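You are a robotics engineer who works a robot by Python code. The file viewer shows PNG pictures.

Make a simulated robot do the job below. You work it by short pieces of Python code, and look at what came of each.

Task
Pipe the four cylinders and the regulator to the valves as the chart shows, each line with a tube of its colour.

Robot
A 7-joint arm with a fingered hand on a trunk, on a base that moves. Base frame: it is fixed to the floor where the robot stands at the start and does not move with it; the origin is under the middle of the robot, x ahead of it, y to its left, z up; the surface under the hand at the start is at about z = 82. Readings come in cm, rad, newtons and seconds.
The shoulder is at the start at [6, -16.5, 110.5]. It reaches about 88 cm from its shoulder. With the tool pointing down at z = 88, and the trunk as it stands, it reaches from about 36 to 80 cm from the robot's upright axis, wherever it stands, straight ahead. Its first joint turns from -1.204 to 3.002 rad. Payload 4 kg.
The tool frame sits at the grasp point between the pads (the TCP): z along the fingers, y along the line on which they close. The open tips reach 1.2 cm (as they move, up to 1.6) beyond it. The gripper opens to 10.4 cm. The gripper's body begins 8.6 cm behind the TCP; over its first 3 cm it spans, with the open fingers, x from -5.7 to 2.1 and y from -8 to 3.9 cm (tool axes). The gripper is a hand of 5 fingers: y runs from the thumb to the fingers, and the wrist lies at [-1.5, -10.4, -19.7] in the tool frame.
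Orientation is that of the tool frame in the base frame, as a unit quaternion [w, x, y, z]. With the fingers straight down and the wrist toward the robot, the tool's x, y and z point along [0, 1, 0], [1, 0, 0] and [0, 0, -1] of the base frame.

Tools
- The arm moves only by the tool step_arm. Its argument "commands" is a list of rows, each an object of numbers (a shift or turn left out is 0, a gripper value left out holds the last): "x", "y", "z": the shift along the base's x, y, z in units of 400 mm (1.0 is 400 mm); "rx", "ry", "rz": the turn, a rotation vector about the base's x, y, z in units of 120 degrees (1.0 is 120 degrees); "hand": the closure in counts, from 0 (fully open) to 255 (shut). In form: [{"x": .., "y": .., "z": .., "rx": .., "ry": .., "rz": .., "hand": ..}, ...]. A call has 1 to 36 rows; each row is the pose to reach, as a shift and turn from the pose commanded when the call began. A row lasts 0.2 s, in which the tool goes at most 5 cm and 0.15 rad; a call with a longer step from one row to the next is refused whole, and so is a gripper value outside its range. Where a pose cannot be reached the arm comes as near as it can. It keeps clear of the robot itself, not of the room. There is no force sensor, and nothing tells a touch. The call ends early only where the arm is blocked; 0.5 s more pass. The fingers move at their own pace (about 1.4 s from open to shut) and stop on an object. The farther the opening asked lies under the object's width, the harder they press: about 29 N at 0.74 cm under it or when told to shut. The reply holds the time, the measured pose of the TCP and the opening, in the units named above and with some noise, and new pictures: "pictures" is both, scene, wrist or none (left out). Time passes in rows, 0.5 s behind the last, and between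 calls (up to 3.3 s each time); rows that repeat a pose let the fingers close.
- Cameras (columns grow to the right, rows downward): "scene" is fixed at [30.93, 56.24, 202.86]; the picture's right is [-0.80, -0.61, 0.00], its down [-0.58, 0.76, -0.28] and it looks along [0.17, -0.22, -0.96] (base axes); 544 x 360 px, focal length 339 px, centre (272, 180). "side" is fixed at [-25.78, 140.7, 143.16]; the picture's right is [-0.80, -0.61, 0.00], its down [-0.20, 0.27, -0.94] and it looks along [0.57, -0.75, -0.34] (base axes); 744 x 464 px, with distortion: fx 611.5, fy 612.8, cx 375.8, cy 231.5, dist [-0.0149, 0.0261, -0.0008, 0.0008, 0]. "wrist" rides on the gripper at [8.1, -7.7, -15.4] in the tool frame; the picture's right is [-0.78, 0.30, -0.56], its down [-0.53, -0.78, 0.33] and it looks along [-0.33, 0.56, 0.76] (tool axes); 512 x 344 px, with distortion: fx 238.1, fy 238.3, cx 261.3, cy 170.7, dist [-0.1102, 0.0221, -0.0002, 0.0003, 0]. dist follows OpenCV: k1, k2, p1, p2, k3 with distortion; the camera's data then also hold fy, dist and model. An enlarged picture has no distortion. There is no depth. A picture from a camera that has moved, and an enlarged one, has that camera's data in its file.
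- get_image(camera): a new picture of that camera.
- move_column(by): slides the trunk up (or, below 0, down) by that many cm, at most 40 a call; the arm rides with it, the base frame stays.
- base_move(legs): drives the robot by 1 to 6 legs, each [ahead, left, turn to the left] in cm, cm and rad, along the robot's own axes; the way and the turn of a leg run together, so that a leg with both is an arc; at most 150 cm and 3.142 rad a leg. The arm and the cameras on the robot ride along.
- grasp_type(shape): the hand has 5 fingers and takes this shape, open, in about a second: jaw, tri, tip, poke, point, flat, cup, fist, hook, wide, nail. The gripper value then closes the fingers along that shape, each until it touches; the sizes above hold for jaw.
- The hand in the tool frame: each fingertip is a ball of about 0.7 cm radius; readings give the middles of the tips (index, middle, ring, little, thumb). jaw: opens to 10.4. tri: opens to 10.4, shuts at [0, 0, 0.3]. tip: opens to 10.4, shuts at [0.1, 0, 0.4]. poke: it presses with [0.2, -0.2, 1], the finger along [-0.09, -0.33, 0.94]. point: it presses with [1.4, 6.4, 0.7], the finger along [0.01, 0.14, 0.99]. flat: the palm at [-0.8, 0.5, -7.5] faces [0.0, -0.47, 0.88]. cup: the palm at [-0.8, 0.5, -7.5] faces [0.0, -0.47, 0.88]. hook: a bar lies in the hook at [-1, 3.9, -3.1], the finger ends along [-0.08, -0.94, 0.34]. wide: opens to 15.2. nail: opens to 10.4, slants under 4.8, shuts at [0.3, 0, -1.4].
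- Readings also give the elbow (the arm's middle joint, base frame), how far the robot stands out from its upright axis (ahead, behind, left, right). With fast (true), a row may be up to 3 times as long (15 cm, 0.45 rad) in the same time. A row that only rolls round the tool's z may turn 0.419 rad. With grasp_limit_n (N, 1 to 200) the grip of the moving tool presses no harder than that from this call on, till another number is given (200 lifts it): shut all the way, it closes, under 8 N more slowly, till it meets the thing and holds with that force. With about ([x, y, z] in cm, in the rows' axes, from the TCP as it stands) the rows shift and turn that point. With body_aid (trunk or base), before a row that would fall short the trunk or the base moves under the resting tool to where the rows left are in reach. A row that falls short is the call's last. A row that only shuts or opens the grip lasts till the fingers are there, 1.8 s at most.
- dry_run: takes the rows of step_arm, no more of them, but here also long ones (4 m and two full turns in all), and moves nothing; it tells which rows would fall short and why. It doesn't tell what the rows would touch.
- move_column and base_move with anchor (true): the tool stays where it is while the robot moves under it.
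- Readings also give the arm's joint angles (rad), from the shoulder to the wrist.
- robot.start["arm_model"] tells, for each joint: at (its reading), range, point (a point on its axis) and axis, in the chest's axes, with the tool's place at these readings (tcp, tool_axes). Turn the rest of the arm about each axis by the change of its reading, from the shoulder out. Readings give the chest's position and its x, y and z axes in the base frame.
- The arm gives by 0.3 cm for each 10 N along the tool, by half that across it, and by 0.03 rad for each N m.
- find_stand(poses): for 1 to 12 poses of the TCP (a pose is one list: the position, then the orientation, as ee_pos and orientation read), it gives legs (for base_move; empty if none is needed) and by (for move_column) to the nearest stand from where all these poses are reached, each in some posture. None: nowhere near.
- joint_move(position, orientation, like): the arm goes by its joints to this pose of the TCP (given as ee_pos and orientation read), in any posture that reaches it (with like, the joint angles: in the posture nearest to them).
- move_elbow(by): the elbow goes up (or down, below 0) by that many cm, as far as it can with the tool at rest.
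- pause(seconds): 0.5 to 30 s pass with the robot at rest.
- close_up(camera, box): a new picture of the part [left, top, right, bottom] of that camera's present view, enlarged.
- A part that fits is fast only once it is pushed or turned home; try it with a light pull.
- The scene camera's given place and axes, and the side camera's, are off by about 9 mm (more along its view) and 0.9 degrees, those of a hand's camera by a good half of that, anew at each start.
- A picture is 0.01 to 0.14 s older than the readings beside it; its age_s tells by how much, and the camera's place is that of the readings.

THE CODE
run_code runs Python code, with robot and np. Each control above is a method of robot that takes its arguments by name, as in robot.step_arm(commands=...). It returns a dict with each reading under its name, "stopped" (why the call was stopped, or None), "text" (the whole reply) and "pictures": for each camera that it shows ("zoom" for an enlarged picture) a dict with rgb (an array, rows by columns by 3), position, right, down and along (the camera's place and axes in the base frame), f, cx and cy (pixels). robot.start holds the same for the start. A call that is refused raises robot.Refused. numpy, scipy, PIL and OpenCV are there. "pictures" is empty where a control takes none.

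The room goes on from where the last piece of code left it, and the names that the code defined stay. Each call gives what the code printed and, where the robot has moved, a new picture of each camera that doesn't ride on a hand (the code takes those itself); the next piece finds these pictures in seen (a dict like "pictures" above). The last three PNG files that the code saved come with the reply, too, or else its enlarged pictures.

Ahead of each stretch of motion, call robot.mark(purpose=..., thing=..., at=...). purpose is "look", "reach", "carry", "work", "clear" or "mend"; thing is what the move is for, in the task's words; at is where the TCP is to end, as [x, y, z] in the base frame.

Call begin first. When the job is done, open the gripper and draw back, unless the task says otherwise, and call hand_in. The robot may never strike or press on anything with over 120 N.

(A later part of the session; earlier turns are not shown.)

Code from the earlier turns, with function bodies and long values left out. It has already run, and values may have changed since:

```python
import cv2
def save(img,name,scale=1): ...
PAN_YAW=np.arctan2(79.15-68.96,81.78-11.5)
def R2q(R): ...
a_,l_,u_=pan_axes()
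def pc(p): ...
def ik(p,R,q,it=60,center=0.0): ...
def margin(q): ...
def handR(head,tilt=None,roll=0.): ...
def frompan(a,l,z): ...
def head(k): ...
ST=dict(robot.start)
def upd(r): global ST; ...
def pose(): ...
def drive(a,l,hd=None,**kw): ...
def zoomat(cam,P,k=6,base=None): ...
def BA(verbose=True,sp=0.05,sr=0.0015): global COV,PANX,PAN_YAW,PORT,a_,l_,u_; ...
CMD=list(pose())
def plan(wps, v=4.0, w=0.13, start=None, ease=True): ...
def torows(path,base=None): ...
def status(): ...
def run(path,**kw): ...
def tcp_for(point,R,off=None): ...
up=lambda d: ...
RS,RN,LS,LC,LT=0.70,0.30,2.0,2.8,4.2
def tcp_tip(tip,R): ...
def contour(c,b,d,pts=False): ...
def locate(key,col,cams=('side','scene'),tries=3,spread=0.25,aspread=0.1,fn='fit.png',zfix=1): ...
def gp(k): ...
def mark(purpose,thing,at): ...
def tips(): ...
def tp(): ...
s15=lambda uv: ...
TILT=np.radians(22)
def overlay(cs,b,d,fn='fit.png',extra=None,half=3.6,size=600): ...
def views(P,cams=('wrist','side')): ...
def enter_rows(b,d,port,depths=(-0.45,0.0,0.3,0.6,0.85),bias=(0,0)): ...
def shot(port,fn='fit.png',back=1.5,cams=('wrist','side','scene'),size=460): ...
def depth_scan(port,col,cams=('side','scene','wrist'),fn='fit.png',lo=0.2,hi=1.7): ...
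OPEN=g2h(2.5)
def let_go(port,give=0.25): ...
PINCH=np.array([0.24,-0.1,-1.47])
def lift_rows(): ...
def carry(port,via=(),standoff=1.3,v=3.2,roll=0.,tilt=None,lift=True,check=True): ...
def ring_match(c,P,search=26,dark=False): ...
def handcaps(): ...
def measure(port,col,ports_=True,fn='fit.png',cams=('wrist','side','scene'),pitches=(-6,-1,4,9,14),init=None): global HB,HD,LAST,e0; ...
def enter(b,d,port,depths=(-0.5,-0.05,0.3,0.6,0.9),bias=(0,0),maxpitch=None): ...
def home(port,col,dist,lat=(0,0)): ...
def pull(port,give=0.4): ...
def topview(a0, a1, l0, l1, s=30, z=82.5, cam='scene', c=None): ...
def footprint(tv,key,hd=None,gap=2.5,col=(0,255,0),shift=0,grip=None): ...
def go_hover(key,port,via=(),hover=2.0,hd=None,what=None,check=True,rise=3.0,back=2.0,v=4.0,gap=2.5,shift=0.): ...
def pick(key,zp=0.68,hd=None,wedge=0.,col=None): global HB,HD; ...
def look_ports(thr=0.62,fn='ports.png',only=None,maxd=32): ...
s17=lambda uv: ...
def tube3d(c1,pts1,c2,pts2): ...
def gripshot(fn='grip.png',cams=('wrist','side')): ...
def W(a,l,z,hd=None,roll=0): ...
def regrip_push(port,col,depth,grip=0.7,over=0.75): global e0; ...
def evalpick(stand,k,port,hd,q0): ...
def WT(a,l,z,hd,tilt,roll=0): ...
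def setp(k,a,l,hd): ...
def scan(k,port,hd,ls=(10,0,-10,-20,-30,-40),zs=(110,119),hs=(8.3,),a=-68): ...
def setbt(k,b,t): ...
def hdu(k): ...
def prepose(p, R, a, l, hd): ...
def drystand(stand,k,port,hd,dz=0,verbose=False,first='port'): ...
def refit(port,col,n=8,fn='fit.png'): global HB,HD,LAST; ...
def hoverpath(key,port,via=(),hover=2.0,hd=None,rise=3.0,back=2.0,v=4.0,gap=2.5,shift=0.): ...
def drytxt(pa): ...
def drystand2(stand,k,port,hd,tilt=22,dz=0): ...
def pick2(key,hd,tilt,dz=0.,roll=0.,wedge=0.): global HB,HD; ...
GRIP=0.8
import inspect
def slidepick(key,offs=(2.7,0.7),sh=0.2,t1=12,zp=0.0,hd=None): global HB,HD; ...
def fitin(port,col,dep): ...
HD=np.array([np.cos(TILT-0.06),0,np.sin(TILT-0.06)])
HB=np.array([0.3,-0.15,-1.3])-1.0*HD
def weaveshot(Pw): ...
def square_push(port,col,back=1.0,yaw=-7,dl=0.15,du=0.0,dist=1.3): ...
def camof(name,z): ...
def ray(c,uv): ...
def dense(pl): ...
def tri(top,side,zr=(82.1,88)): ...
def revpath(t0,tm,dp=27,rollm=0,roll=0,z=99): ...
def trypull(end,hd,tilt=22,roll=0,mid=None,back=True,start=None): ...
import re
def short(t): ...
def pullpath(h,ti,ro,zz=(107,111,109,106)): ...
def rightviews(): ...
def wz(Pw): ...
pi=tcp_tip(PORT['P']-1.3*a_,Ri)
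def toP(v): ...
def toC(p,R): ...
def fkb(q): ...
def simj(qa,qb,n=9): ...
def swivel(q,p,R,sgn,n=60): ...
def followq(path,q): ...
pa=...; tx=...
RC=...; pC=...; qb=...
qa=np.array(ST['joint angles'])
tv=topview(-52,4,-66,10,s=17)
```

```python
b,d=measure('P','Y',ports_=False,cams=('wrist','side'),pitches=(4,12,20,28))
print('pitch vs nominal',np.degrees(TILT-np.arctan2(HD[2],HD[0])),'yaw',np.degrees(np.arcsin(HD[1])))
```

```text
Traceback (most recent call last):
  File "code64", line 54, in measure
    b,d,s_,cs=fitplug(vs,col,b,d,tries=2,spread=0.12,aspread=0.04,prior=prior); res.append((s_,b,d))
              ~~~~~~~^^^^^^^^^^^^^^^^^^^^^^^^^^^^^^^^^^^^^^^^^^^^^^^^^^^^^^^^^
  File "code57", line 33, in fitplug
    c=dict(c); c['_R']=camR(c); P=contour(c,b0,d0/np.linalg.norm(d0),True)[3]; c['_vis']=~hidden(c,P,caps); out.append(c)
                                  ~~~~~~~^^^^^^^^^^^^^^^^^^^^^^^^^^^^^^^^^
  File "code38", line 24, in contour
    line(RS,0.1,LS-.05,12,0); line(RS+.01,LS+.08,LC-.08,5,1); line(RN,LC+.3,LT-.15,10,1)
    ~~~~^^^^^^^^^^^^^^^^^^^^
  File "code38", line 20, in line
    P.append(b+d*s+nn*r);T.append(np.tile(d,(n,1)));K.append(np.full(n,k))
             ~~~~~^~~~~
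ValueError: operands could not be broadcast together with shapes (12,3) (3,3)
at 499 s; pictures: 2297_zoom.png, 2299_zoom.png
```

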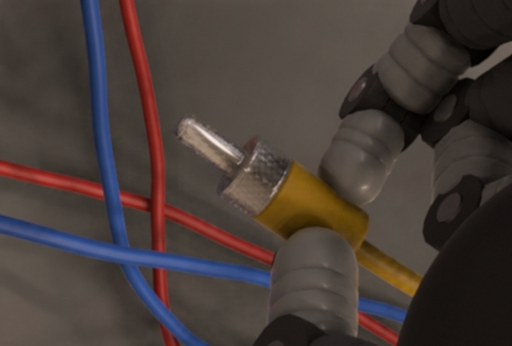

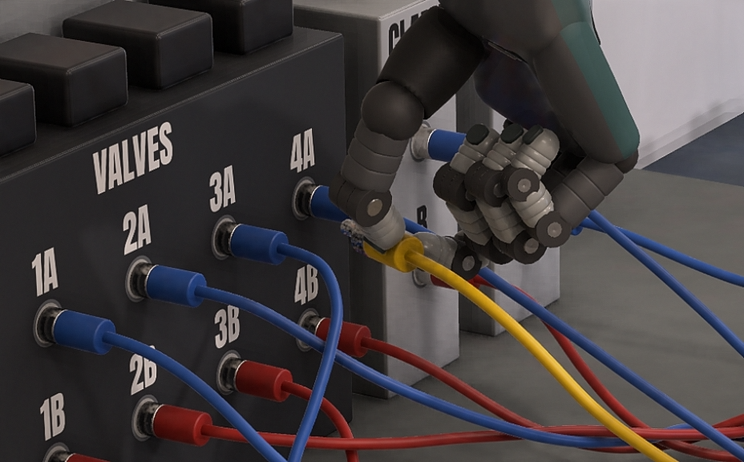

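```python
import linecache
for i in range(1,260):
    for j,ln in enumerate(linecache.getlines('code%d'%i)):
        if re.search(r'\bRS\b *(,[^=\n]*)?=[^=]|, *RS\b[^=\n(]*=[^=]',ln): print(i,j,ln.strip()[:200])
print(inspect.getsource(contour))
import types
used={}
for k,v in list(globals().items()):
    if isinstance(v,types.FunctionType):
        def names_(co):
            s=set(co.co_names)
            for c in co.co_consts:
                if isinstance(c,types.CodeType): s|=names_(c)
            return s
        for n in names_(v.__code__)&{'ray','tri','RC','RS','T0','RO','GC','B','P','Cp','Ca','R1','R2','Ri','RN','short','dense','S0','names','pi'}: used.setdefault(n,[]).append(k)
print(used)
```

```text
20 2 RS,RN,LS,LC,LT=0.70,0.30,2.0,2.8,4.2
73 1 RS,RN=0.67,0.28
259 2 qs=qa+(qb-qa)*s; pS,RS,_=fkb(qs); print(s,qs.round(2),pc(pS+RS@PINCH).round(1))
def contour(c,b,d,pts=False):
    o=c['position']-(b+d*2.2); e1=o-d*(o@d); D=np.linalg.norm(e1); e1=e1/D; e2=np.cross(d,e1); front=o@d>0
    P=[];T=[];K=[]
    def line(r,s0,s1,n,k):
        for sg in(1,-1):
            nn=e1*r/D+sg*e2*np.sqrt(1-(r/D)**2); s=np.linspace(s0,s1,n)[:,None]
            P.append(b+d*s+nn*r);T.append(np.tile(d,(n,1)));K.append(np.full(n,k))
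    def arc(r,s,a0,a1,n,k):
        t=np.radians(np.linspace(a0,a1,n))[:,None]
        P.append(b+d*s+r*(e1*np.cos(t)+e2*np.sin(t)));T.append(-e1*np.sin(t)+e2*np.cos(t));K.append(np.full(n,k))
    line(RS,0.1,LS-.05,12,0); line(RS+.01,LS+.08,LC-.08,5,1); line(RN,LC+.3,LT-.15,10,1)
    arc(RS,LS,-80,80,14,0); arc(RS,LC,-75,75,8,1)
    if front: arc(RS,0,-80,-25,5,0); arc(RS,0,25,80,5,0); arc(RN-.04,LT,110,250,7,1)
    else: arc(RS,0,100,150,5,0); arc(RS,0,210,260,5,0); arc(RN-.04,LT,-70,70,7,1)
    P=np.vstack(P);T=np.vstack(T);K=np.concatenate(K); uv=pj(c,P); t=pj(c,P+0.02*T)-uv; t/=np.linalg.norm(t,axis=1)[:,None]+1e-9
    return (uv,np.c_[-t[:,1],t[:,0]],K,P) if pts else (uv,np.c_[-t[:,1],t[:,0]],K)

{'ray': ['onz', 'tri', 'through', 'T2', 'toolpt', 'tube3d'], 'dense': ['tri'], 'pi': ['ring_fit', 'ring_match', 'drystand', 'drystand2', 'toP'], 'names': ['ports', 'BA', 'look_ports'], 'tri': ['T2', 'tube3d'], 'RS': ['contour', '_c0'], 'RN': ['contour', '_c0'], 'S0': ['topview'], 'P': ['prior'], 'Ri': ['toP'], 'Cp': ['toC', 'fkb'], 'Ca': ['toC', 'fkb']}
at 499 s; pictures: none, as the robot has not moved
```

```python
RS=0.67
b,d=measure('P','Y',ports_=False,cams=('wrist','side'),pitches=(4,12,20,28))
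print('pitch vs nominal',np.degrees(TILT-np.arctan2(HD[2],HD[0])),'yaw',np.degrees(np.arcsin(HD[1])))
```

```text
cands [(58, array([-11.55,  -9.55,  10.83])), (50, array([-11.55,  -9.55,  10.82])), (42, array([-11.49,  -9.44,  10.86])), (40, array([-11.5 ,  -9.44,  10.81]))]
score 59 tip a,l,u [-11.55  -9.55  10.83]  yaw -23.7 pitch -0.1 in hand [ 0.47 -0.31 -0.85] [0.99 0.13 0.1 ]
pitch vs nominal 16.115813688090828 yaw 7.252813897560801
at 499 s; pictures: fit.png
```

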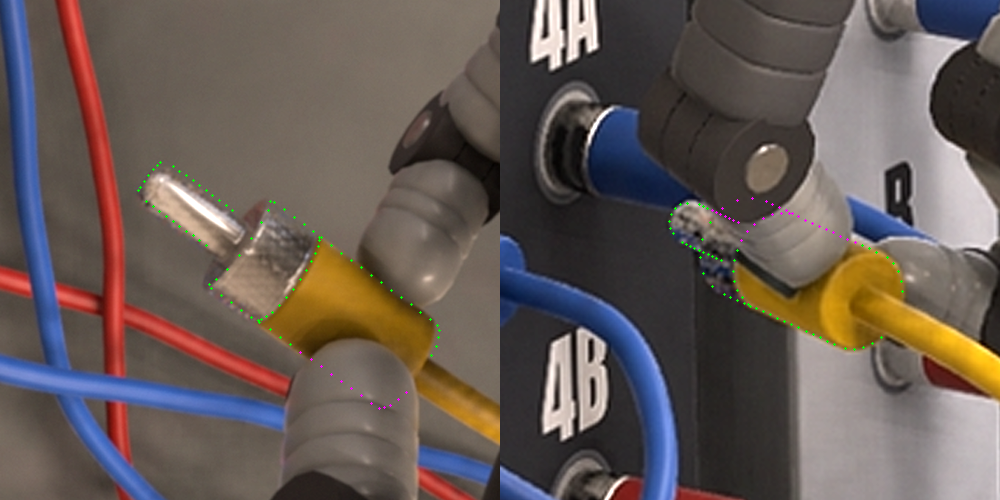

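```python
Ri=handR(PAN_YAW+np.radians(3),np.radians(16),np.radians(7)); pi=tcp_tip(PORT['P']-1.4*a_,Ri)
pa=plan([WT(-9.5,-1.5,97,6,16,10),(pi-1.6*a_+up(3.2),Ri),(pi-0.5*a_+up(0.5),Ri),(pi,Ri)],v=2.8); tx=drytxt(pa+[(pi+3*a_+up(0.6),Ri,255)]); print(len(pa),short(tx),'cam seated',pc(pi+2.8*a_+up(0.6)+Ri@np.array([8.1,-7.7,-15.4])))
if tx=='ok':
    mark('carry','yellow tube to port P',pi+2.8*a_); run(pa); tips()
    pt,Rt=tp(); b,d=measure('P','Y',init=(pt+Rt@HB,Rt@HD))
```

```text
9 ok cam seated [  1.1    5.86 104.41]
t 502.1 tcp(pan) [-5.13  0.31 86.2 ] err [-0.21  0.16  0.24] [ 0.05 -0.05 -0.16] gap 0.65 idx [ 0.28  0.99 -1.3 ] th [ 0.45 -1.28 -1.51] q [ 1.66  0.36 -1.93  1.45 -1.9   1.63 -0.34] chest z 113.65
tips [-5.17 -0.84 87.4 ] [-5.17  1.38 87.92] dist 2.29
ports: P(-0.06,0.11;0.80)
BA cost 38.2 n 129 panel [72.84 52.91] 8.24 87.49 +- [0.04 0.04 0.   0.08]
  cands [(62, array([-1.58,  0.35,  0.19]))]
score 62 tip a,l,u [-1.58  0.35  0.19]  yaw -1.1 pitch 7.5 in hand [ 0.45 -0.32 -0.87] [0.99 0.05 0.14]
at 502 s; pictures: scene, side, ports.png, fit.png
```

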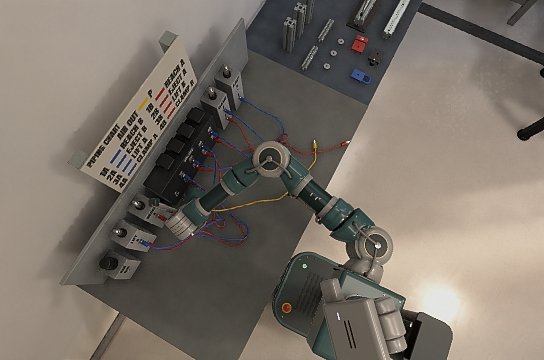

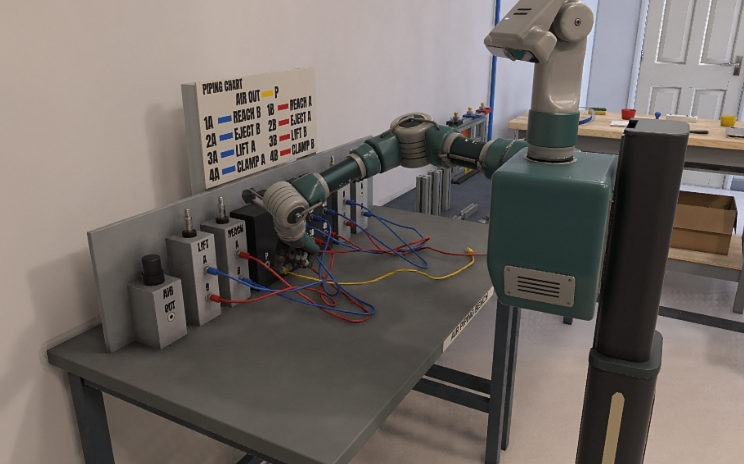

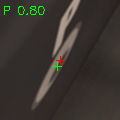

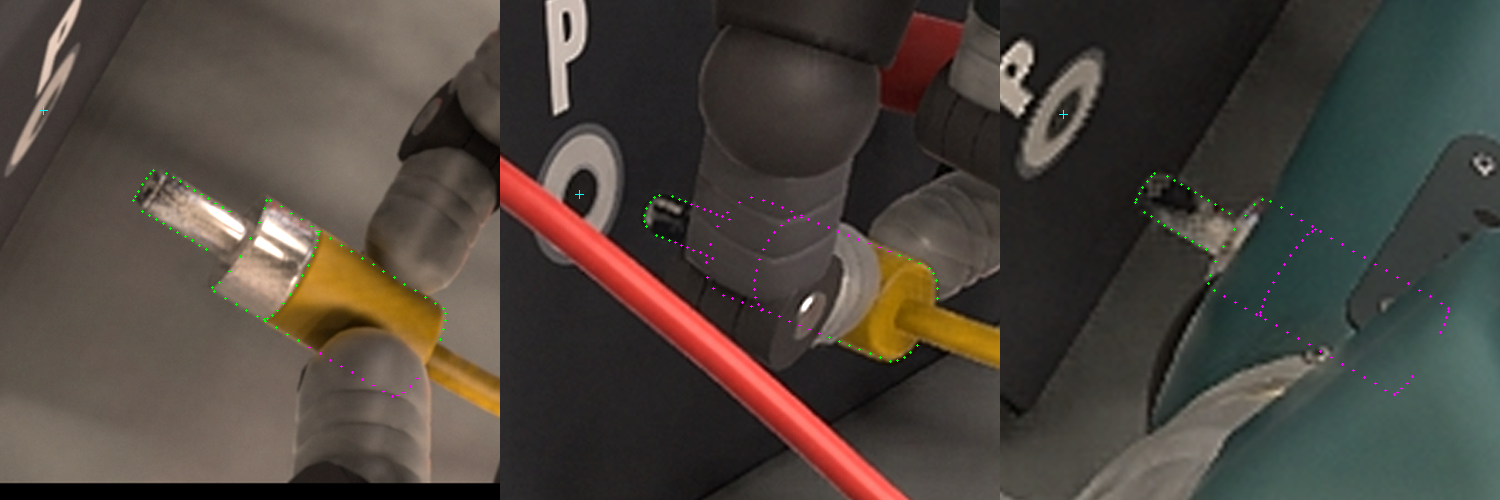

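```python
import inspect
enter(b,d,'P',maxpitch=0)
o=depth_scan('P','Y',lo=-0.3)
```

```text
t 503.6 tcp(pan) [-2.8  -0.16 86.28] err [-0.36  0.08  0.06] [-0.35  0.16 -0.11] gap 0.65 idx [ 0.28  0.99 -1.3 ] th [ 0.22 -1.36 -1.45] q [ 1.65  0.34 -1.94  1.35 -1.91  1.59 -0.43] chest z 113.61
tips [-2.81 -1.31 87.48] [-3.07  1.   87.88] dist 2.36
give [-0.16 -0.05 -0.17]
depth P side 0.27 (7) scene -0.30 (4) wrist 0.36 (28)
at 504 s; pictures: scene, side, fit.png
```

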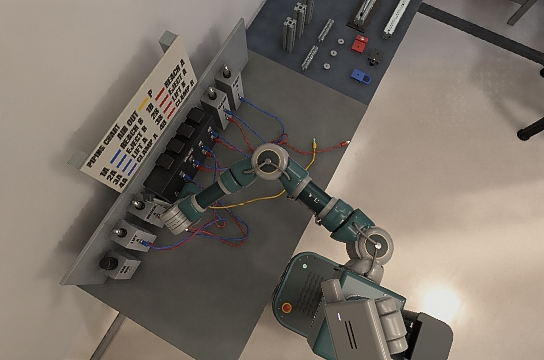

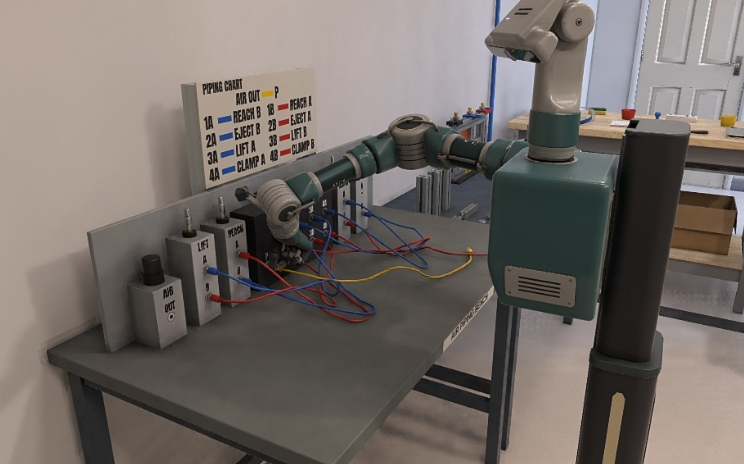

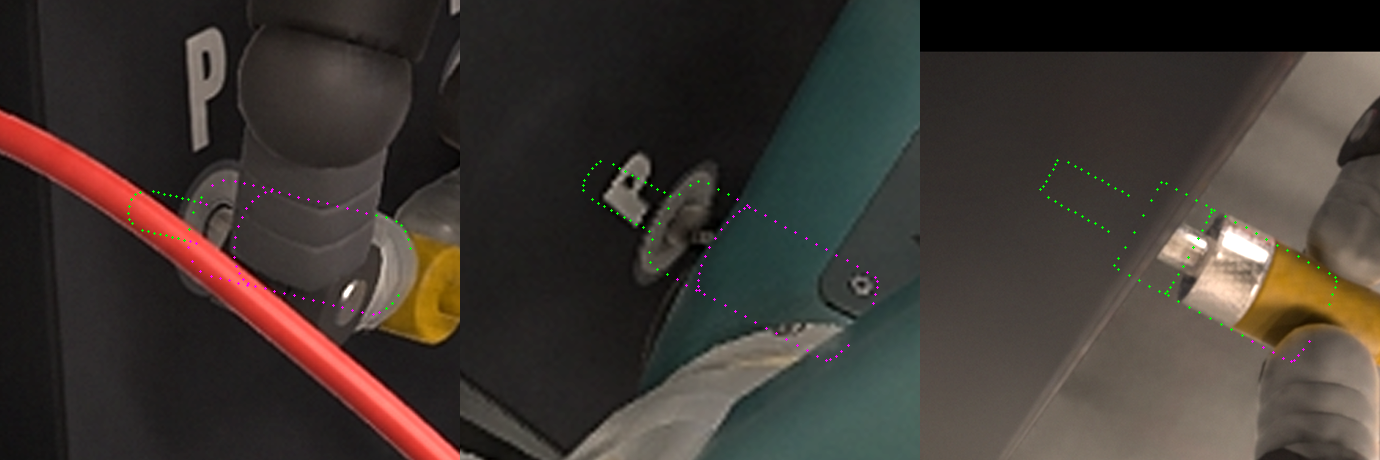

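```python
b1,d1=fitin('P','Y',0.36)
```

```text
42 tip a,l,u [0.39 0.03 0.06]  yaw 3.3 pitch 5.4 back [-3.79 -0.21 -0.33]
43 tip a,l,u [0.39 0.03 0.07]  yaw 3.3 pitch 5.5 back [-3.79 -0.21 -0.33]
43 tip a,l,u [0.39 0.03 0.07]  yaw 3.3 pitch 5.5 back [-3.79 -0.21 -0.33]
at 504 s; pictures: fit.png
```

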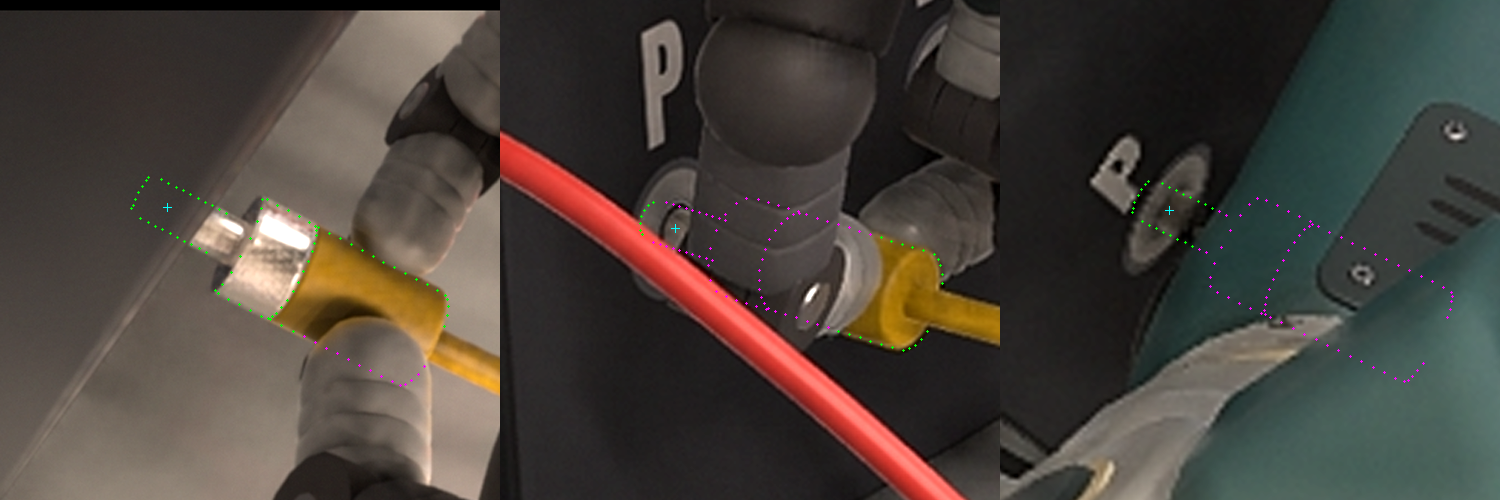

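```python
p0,R0=CMD
print('cam now',pc(p0+R0@np.array([8.1,-7.7,-15.4])))
print('cam after',pc(p0+1.45*a_+0.17*l_+0.28*u_+R0@np.array([8.1,-7.7,-15.4])))
print(pc(PORT['REACHA']))
zoomat(frompan(0,7,101),('side','scene'),half=12) if False else None
```

```text
cam now [  0.67   5.51 104.06]
cam after [  2.12   5.68 104.34]
[ 0.    9.5  93.49]
at 504 s; pictures: none, as the robot has not moved
```

```python
z1=zoomat('side',frompan(1,7,102),k=5); z2=zoomat('scene',frompan(1,7,103),k=6)
save(np.clip(np.hstack([cv2.resize(z1['rgb'],(744,464)),cv2.resize(z2['rgb'],(700,464))])*1.3,0,255),'z.png')
```

```text
at 504 s; pictures: z.png
```

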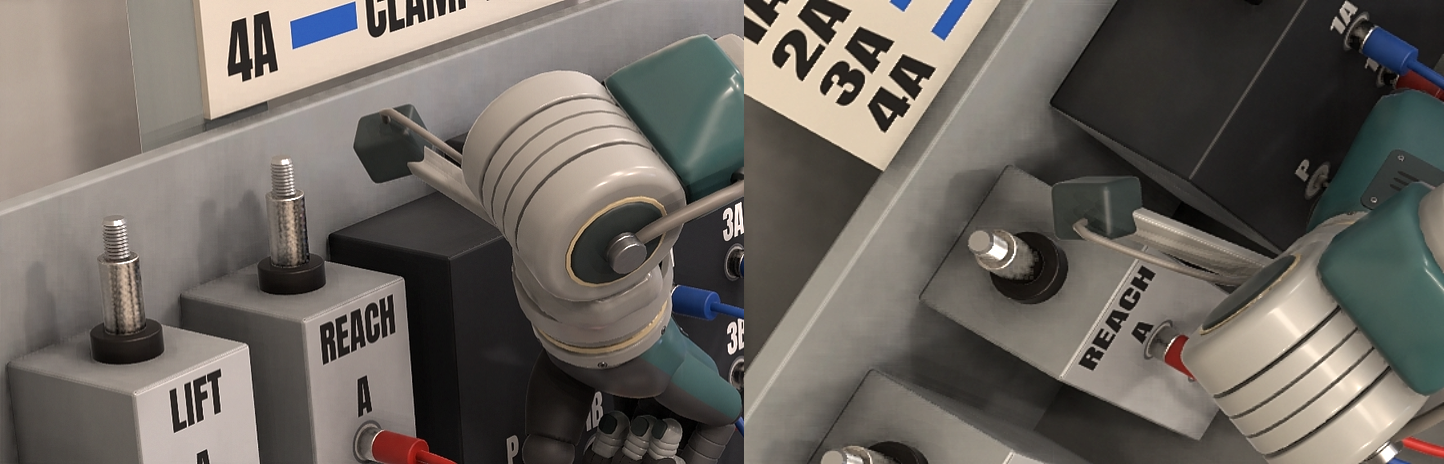

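```python
o,g=home('P','Y',1.45,(0.17,0.28))
```

```text
t 504.7 tcp(pan) [-1.75 -0.02 86.64] err [-0.75 -0.    0.14] [-0.35  0.16 -0.11] gap 0.63 idx [ 0.28  0.99 -1.3 ] th [ 0.21 -1.17 -1.52] q [ 1.65  0.32 -1.93  1.28 -1.9   1.59 -0.47] chest z 113.66
tips [-1.76 -1.17 87.84] [-2.03  0.94 88.29] dist 2.17
give [-0.56 -0.08 -0.09]
depth P side 1.40 (13) scene 0.20 (0) wrist 1.37 (6)
at 505 s; pictures: scene, side, fit.png
```

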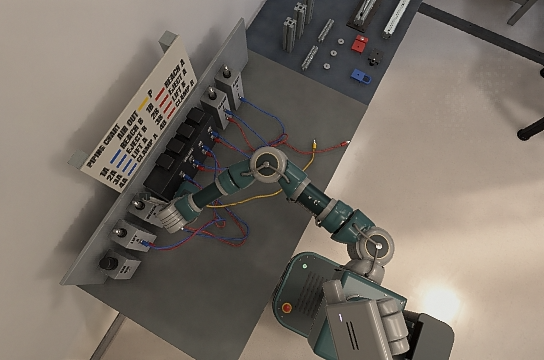

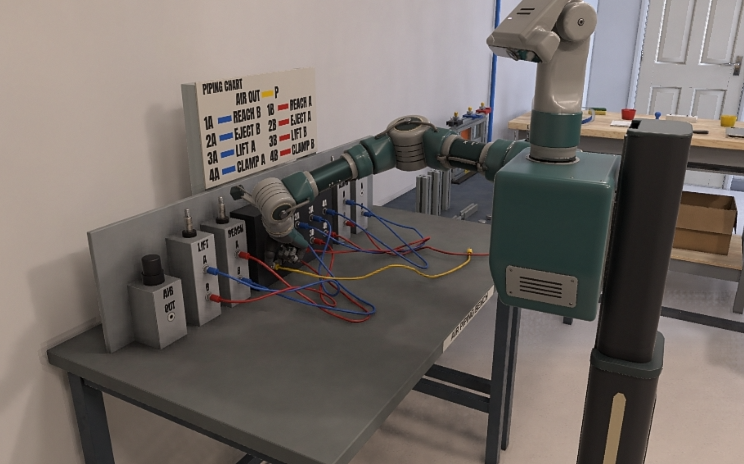

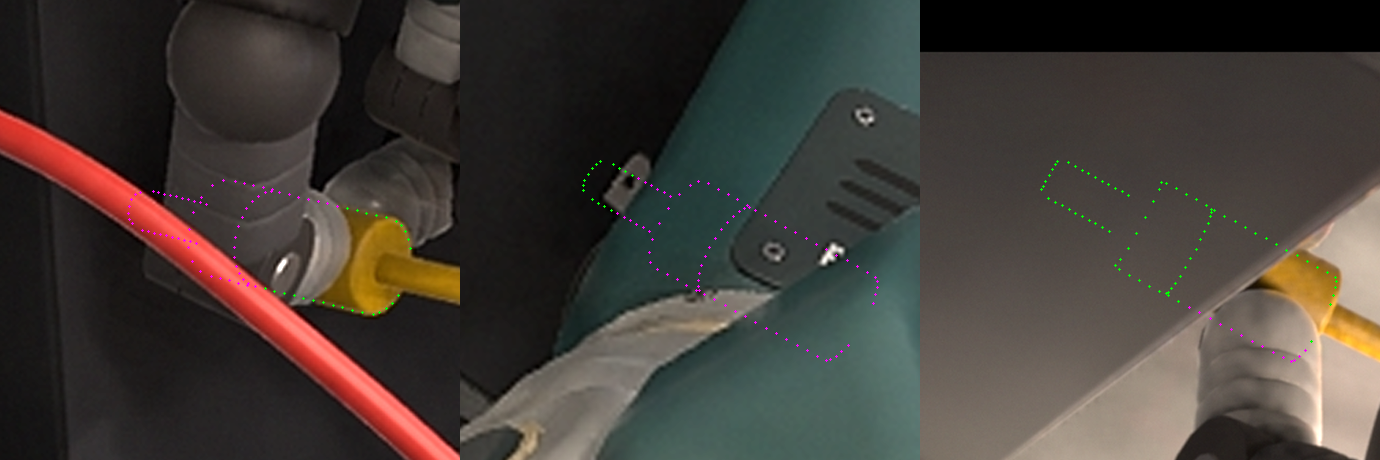

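```python
pull('P',0.55)
o=depth_scan('P','Y')
tv=topview(-52,4,-72,-10,s=16); save(tv[0],'top.png',1.0)
```

```text
t 506.8 tcp(pan) [-2.16 -0.01 86.43] err [-0.21  0.09 -0.07] [-0.33 -0.07 -0.13] gap 0.62 idx [ 0.28  0.99 -1.3 ] th [ 0.51 -1.33 -1.47] q [ 1.65  0.34 -1.93  1.33 -1.91  1.59 -0.44] chest z 113.65
give [-0.01 -0.07 -0.3 ]
depth P side 1.40 (13) scene 0.20 (0) wrist 1.37 (10)
at 507 s; pictures: scene, side, fit.png, top.png
```

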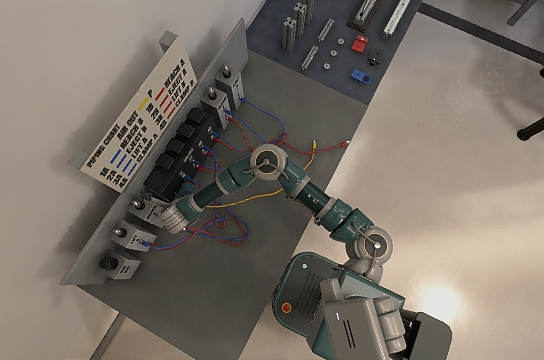

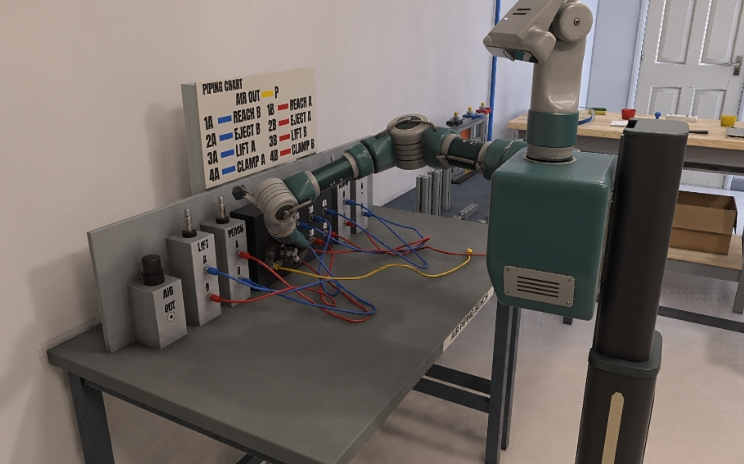

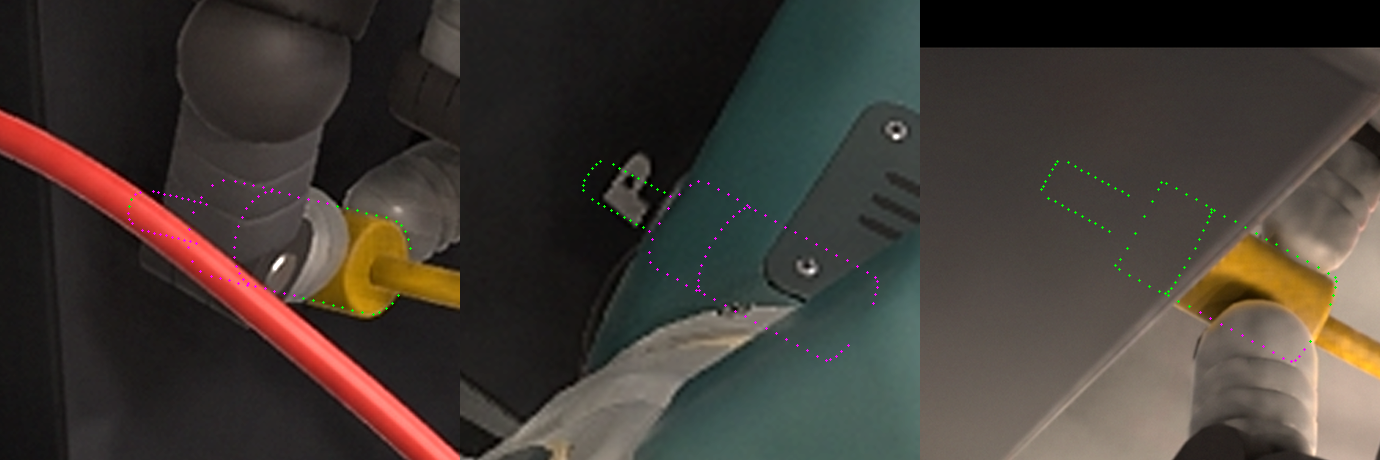

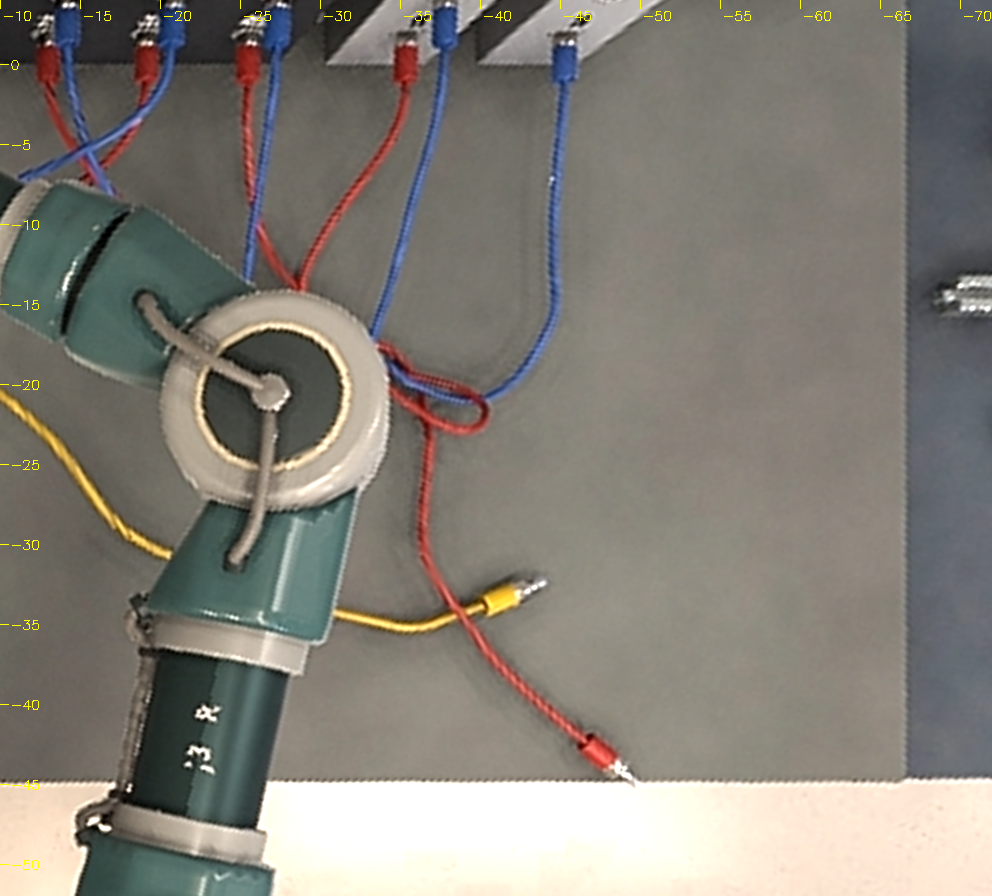

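```python
setbt('R3b',(-42.3,-46.5),(-45.0,-49.6))
locate('R3b','R',cams=('scene',),zfix=1)
```

```text
R3b score 53 back [-42.4 -46.4  82.7] head -122.0 pitch 0.0
at 507 s; pictures: fit.png
```

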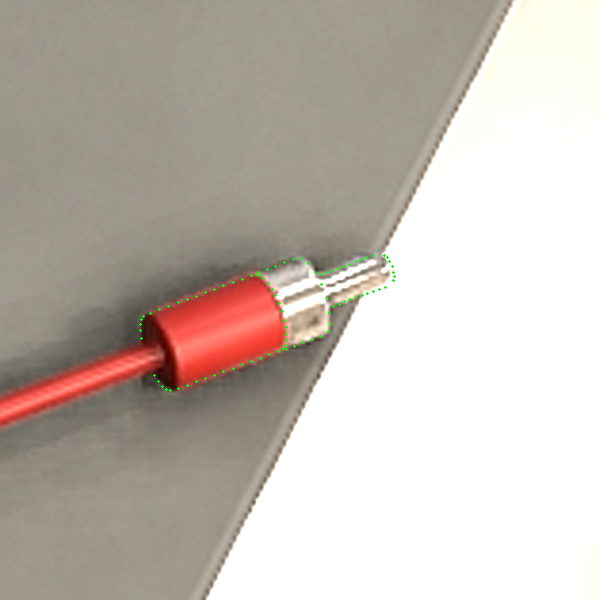

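```python
print(GRIP,LT,PINCH,OPEN,np.degrees(TILT), pc(gp('R3b')))
hd=head('R3b'); Rg=handR(hd); p=tcp_for(gp('R3b'),Rg)
pa=let_go('P'); st=pa[-1][:2]
via=[(st[0]+up(3.5)-3*a_,st[1]),W(-16,-10,98,-20),W(-32,-32,95,-80)]
path=pa+plan(via+[(p+up(4.5),Rg),(p+up(2),Rg),(p,Rg)],start=st,v=4)
print(len(path),drytxt(path))
Ri=handR(PAN_YAW); pi=tcp_tip(PORT['EJECTA']-1.3*a_,Ri)
via2=[W(-40,-49,88,-110),W(-30,-54,92,-65),W(-16,-50,94,-15)]
p2=plan(via2+[(pi-1.5*a_,Ri),(pi,Ri),(pi+2.7*a_,Ri)],start=(p,Rg),v=4)
print(len(p2),drytxt(path+p2))
print(drystand((-68,6.5,np.radians(11.9)),'R3b','EJECTA',hd) if False else '')
```

```text
0.8 4.2 [ 0.24 -0.1  -1.47] 194 22.0 [-42.91 -47.01  82.7 ]
24 would fall short: row 18, 19, 20, 21, 22, 23 (row 18: joint 3, 6 at its end (1 is at the shoulder); short by 3.0 cm and 0.087 rad; another posture of the arm reaches the last pose; with body_aid the robot looks for a place from wh
20 would fall short: row 9, 10, 11, 12, 14 (row 9: joint 3, 6 at its end (1 is at the shoulder); short by 2.9 cm and 0.087 rad; another posture of the arm reaches the last pose; with body_aid the robot looks for a place from which th
at 507 s; pictures: scene, side
```

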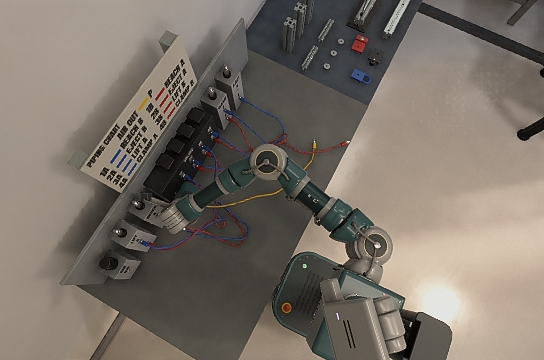

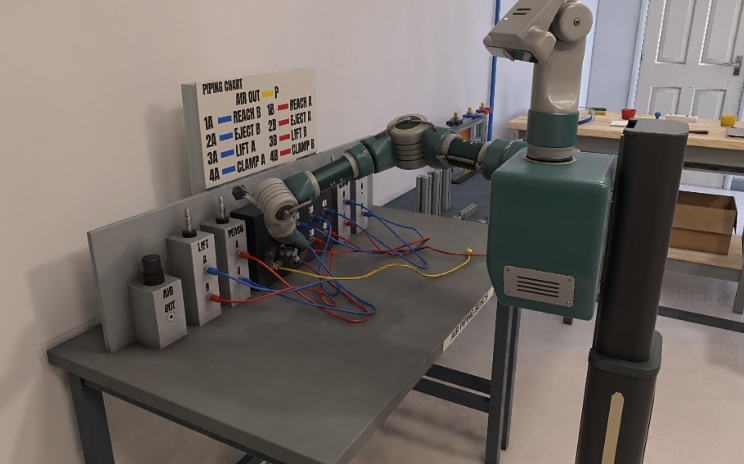

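```python
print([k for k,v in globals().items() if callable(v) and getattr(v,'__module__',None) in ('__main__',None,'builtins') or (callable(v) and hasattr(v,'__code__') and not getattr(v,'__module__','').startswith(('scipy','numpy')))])
print(robot.start['arm_model'])
print(robot.dry_run(commands=torows(path))['text'])
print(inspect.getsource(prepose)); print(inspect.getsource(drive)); print({k:ST[k] for k in ST if k not in('pictures','text')})
```

```text
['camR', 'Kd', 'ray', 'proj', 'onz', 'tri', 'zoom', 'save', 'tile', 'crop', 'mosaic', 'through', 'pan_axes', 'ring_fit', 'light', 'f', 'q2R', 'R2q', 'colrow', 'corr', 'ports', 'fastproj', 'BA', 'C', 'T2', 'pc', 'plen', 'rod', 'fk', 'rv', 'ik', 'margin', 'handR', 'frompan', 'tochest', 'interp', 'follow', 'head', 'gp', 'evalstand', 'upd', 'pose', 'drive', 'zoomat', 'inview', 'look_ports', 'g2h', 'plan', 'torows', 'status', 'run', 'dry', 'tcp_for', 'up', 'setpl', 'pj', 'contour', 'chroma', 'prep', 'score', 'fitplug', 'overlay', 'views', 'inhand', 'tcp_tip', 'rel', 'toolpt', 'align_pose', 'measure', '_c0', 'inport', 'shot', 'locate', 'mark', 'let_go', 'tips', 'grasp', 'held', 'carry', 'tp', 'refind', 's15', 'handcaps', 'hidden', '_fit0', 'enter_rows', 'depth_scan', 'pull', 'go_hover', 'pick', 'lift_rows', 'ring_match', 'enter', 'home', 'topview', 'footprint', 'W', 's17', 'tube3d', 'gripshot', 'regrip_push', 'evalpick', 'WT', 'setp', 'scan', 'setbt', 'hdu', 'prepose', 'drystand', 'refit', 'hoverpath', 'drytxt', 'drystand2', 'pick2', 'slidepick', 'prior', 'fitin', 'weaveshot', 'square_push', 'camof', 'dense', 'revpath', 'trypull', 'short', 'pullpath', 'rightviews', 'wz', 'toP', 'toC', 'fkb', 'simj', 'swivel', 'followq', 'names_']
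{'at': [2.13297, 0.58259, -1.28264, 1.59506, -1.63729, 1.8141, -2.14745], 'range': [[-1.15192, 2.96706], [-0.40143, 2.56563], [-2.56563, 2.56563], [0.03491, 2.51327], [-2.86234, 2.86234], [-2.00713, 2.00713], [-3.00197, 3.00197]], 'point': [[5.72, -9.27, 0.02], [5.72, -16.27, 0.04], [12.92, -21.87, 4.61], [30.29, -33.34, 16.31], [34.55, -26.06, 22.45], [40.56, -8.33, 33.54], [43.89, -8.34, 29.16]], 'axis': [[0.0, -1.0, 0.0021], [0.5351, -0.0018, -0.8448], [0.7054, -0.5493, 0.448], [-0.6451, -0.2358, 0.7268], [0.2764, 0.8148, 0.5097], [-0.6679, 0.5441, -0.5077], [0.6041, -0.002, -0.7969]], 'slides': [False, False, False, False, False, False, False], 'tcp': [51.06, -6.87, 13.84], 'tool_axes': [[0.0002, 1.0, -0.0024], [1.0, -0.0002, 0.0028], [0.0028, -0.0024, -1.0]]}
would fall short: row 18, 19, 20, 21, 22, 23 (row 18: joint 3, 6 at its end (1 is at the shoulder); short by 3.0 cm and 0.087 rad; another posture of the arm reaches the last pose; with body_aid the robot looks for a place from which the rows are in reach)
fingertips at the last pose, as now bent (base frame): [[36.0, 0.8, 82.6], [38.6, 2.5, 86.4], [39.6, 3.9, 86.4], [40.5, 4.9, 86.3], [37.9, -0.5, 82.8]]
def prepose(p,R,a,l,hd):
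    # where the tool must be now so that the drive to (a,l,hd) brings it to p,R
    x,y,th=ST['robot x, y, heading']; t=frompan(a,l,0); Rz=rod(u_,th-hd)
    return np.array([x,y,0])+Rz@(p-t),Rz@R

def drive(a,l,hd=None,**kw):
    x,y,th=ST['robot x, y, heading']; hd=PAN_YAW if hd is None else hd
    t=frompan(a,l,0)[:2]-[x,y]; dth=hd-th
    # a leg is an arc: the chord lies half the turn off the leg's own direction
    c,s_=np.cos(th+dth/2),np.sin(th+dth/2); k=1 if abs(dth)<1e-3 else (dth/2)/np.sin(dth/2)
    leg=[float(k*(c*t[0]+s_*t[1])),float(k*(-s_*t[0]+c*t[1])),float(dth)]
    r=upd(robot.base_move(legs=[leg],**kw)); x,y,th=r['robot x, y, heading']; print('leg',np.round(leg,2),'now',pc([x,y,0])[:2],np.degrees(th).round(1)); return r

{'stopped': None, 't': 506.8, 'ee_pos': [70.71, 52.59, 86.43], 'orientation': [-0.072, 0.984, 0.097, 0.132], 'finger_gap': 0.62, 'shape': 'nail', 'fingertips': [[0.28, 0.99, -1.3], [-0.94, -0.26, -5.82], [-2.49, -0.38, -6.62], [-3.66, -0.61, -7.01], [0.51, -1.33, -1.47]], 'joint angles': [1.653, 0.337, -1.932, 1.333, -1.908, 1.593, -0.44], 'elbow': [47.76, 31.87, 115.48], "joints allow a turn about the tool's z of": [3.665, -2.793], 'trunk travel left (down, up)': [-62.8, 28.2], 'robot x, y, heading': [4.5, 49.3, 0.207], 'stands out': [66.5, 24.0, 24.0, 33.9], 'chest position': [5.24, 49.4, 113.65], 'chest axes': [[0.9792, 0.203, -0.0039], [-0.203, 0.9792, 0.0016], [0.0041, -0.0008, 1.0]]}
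at 507 s; pictures: scene, side
```

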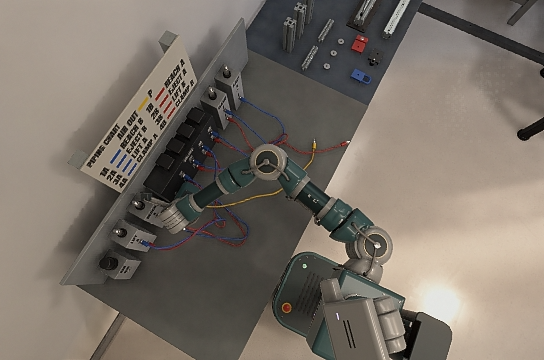

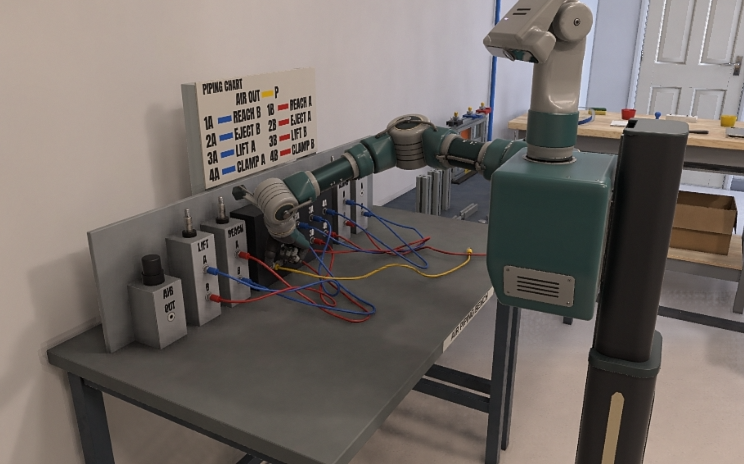

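```python
import re
Cp=np.array(ST['chest position']); Ca=np.array(ST['chest axes']).T
q0=np.array(ST['joint angles'])
for tilt in (10,16,22,28):
  for roll in (-8,0,8):
    Rg=handR(hd,np.radians(tilt),np.radians(roll)); p=tcp_for(gp('R3b'),Rg)
    path=pa+plan(via+[(p+up(4.5),Rg),(p+up(2),Rg),(p,Rg)],start=st,v=4)
    q,e=followq(path,q0)
    sw=swivel(q,*toC(p,Rg),1)+swivel(q,*toC(p,Rg),-1)
    bq=max(sw+[q],key=lambda x:margin(x).min())
    print(tilt,roll,short(drytxt(path)),q.round(2),round(e,2),'best',bq.round(2),margin(bq).min().round(2))
```

```text
10 -8 rows 18.. joint 3, 6 at its end  3.4 0.105 [ 1.06  1.6  -1.54  1.36 -1.22  1.87  0.52] 0.0 best [-0.67  1.94 -0.32  1.36 -0.77  1.54  0.3 ] 0.47
10 0 rows 18.. joint 3, 6 at its end  3.0 0.087 [ 1.04  1.68 -1.51  1.49 -1.27  1.74  0.58] 0.0 best [-0.43  1.95 -0.51  1.49 -0.84  1.39  0.38] 0.62
10 8 rows 18.. joint 3, 6 at its end  2.8 0.087 [ 1.03  1.75 -1.5   1.61 -1.32  1.61  0.64] 0.0 best [-0.03  1.89 -0.75  1.61 -1.04  1.34  0.53] 0.67
16 -8 rows 18.. joint 3, 6 at its end  3.3 0.105 [ 1.11  1.57 -1.59  1.37 -1.28  1.9   0.6 ] 0.0 best [ 1.95  1.57 -2.45  1.37 -1.28  1.9   0.6 ] 0.11
16 0 rows 18.. joint 3, 6 at its end  2.9 0.087 [ 1.06  1.64 -1.53  1.5  -1.33  1.78  0.67] 0.0 best [-0.54  1.97 -0.42  1.5  -0.88  1.39  0.48] 0.59
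16 8 rows 18.. joint 3, 6 at its end  2.8 0.087 [ 1.04  1.72 -1.51  1.62 -1.39  1.66  0.74] 0.0 best [-0.19  1.9  -0.62  1.62 -1.08  1.35  0.64] 0.66
22 -8 rows 18.. joint 3, 6 at its end  3.3 0.105 [ 1.18  1.54 -1.67  1.38 -1.34  1.93  0.68] 0.0 best [ 1.88  1.52 -2.41  1.38 -1.3   1.9   0.67] 0.11
22 0 rows 18.. joint 3, 6 at its end  3.0 0.087 [ 1.1   1.61 -1.57  1.5  -1.39  1.83  0.76] 0.0 best [-0.61  1.96 -0.32  1.5  -0.96  1.44  0.6 ] 0.54
22 8 rows 18.. joint 3, 6 at its end  2.9 0.087 [ 1.06  1.68 -1.52  1.62 -1.45  1.71  0.84] 0.0 best [-0.36  1.93 -0.49  1.62 -1.1   1.35  0.73] 0.64
28 -8 rows 18.. joint 3, 6 at its end  3.3 0.105 [ 1.26  1.5  -1.77  1.38 -1.38  1.96  0.75] 0.0 best [ 1.85  1.47 -2.44  1.38 -1.31  1.9   0.74] 0.11
28 0 rows 18.. joint 3, 6 at its end  3.0 0.087 [ 1.14  1.57 -1.62  1.5  -1.44  1.87  0.84] 0.0 best [ 1.95  1.57 -2.43  1.5  -1.44  1.87  0.84] 0.13
28 8 rows 18.. joint 3, 6 at its end  3.0 0.087 [ 1.08  1.63 -1.55  1.62 -1.5   1.77  0.93] 0.0 best [-0.51  1.95 -0.37  1.62 -1.12  1.38  0.83] 0.61
at 507 s; pictures: scene, side
```

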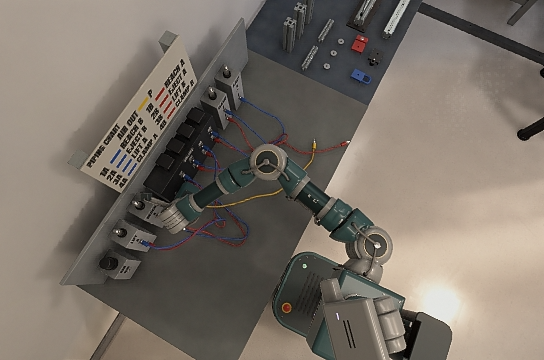

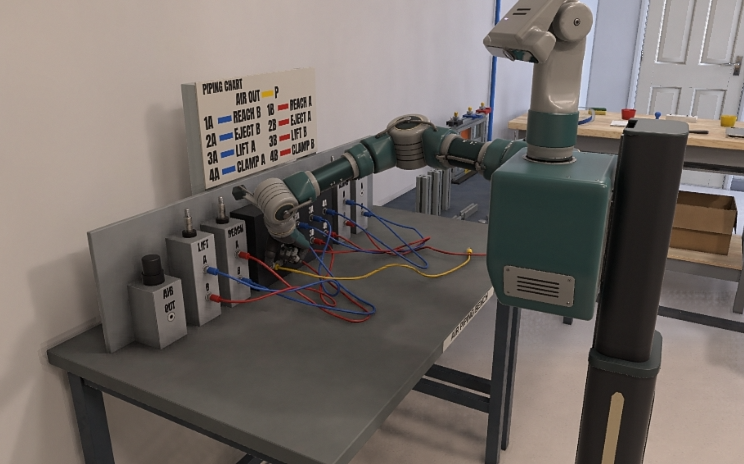

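```python
Rg=handR(hd); p=tcp_for(gp('R3b'),Rg)
cands={
 'a':[W(-13,-8,97,-5),W(-22,-32,95,-45),W(-35,-47,90,-100)],
 'b':[W(-13,-8,97,-15),W(-22,-32,95,-70),W(-35,-47,90,-115)],
 'c':[W(-13,-8,97,5),W(-24,-35,94,-20),W(-37,-50,89,-80)],
 'd':[W(-13,-8,97,0),W(-20,-35,95,-40),W(-33,-53,90,-100)],
 'e':[W(-14,-6,96,-20),W(-26,-28,92,-70),W(-37,-44,88,-115)],
}
for k,v in cands.items():
    via=[(st[0]+up(3.5)-3*a_,st[1])]+v
    path=pa+plan(via+[(p+up(4.5),Rg),(p+up(2),Rg),(p,Rg)],start=st,v=4)
    q=q0; m6=0
    for pp,RR,_ in path:
        q,e=ik(*toC(pp,RR),q,it=20,center=0.05); m6=max(m6,q[5])
    print(k,len(path),short(drytxt(path)),round(m6,2),'|',short(drytxt(path+p2)))
```

```text
a 26 rows 22.. joint 3, 6 at its end  2.4 0.105 2.01 | rows 11.. joint 3, 6 at its end  3.0 0.14
b 25 rows 22.. joint 3, 6 at its end  2.0 0.035 2.01 | rows 12.. joint 3, 6 at its end  5.9 0.087
c 30 rows 20.. joint 3, 6 at its end  2.6 0.122 2.01 | rows 10.. joint 3, 6 at its end  2.7 0.122
d 28 rows 25.. joint 3, 6 at its end  3.9 0.087 2.01 | rows 13.. joint 3, 6 at its end  7.3 0.209
e 25 rows 23.. joint 6 at its end  3.9 0.052 2.01 | rows 12.. joint 3, 6 at its end  4.2 0.087
at 507 s; pictures: scene, side
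```

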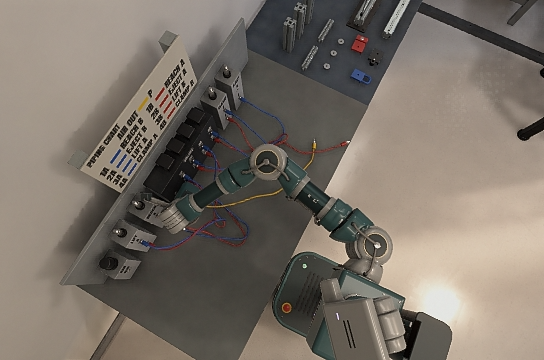

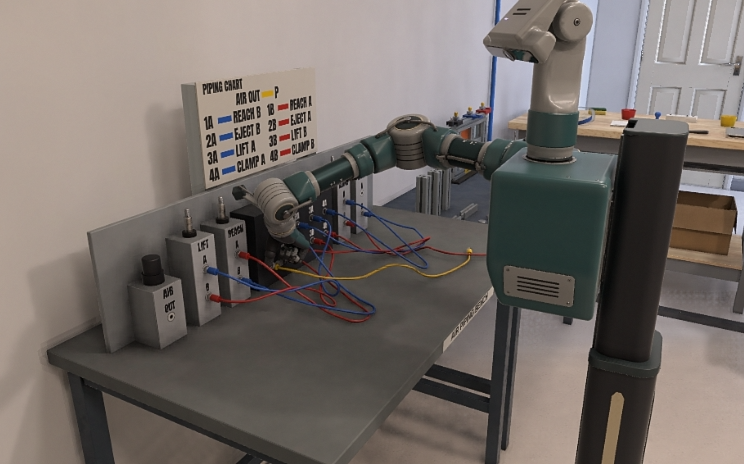

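```python
x,y,th=ST['robot x, y, heading']; cur=pc([x,y,0])[:2]; print(cur,np.degrees(th))
def test(stand,dz,v):
    via=[(st[0]+up(3.5)-3*a_,st[1])]+v
    path=plan(via+[(p+up(4.5),Rg),(p+up(2),Rg),(p,Rg)],start=st,v=4)+p2
    pp=[(prepose(P,R,*stand)[0]-up(dz),prepose(P,R,*stand)[1],255) for P,R,_ in path]
    return short(drytxt(pp))
for dz in (4,8,12,16):
    print('dz',dz,[test((cur[0],cur[1],th),dz,cands[k]) for k in 'ae'])
for stand in [(-68,-5,8),(-68,-15,8),(-74,-5,8),(-74,6.5,11.9),(-74,6.5,0),(-70,6.5,-5),(-74,-15,8)]:
    print(stand,[test((stand[0],stand[1],np.radians(stand[2])),dz,cands['a']) for dz in (0,6)])
```

```text
[-68.15   6.22] 11.86022635920804
dz 4 ['ok', 'ok']
dz 8 ['ok', 'ok']
dz 12 ['ok', 'ok']
dz 16 ['ok', 'ok']
(-68, -5, 8) ['ok', 'ok']
(-68, -15, 8) ['ok', 'ok']
(-74, -5, 8) ['ok', 'ok']
(-74, 6.5, 11.9) ['ok', 'ok']
(-74, 6.5, 0) ['ok', 'ok']
(-70, 6.5, -5) ['ok', 'ok']
(-74, -15, 8) ['rows 1.. joint 2 at its end  2.3 0.0', 'rows 1.. joint 2 at its end  3.0 0.0']
at 507 s; pictures: scene, side
```

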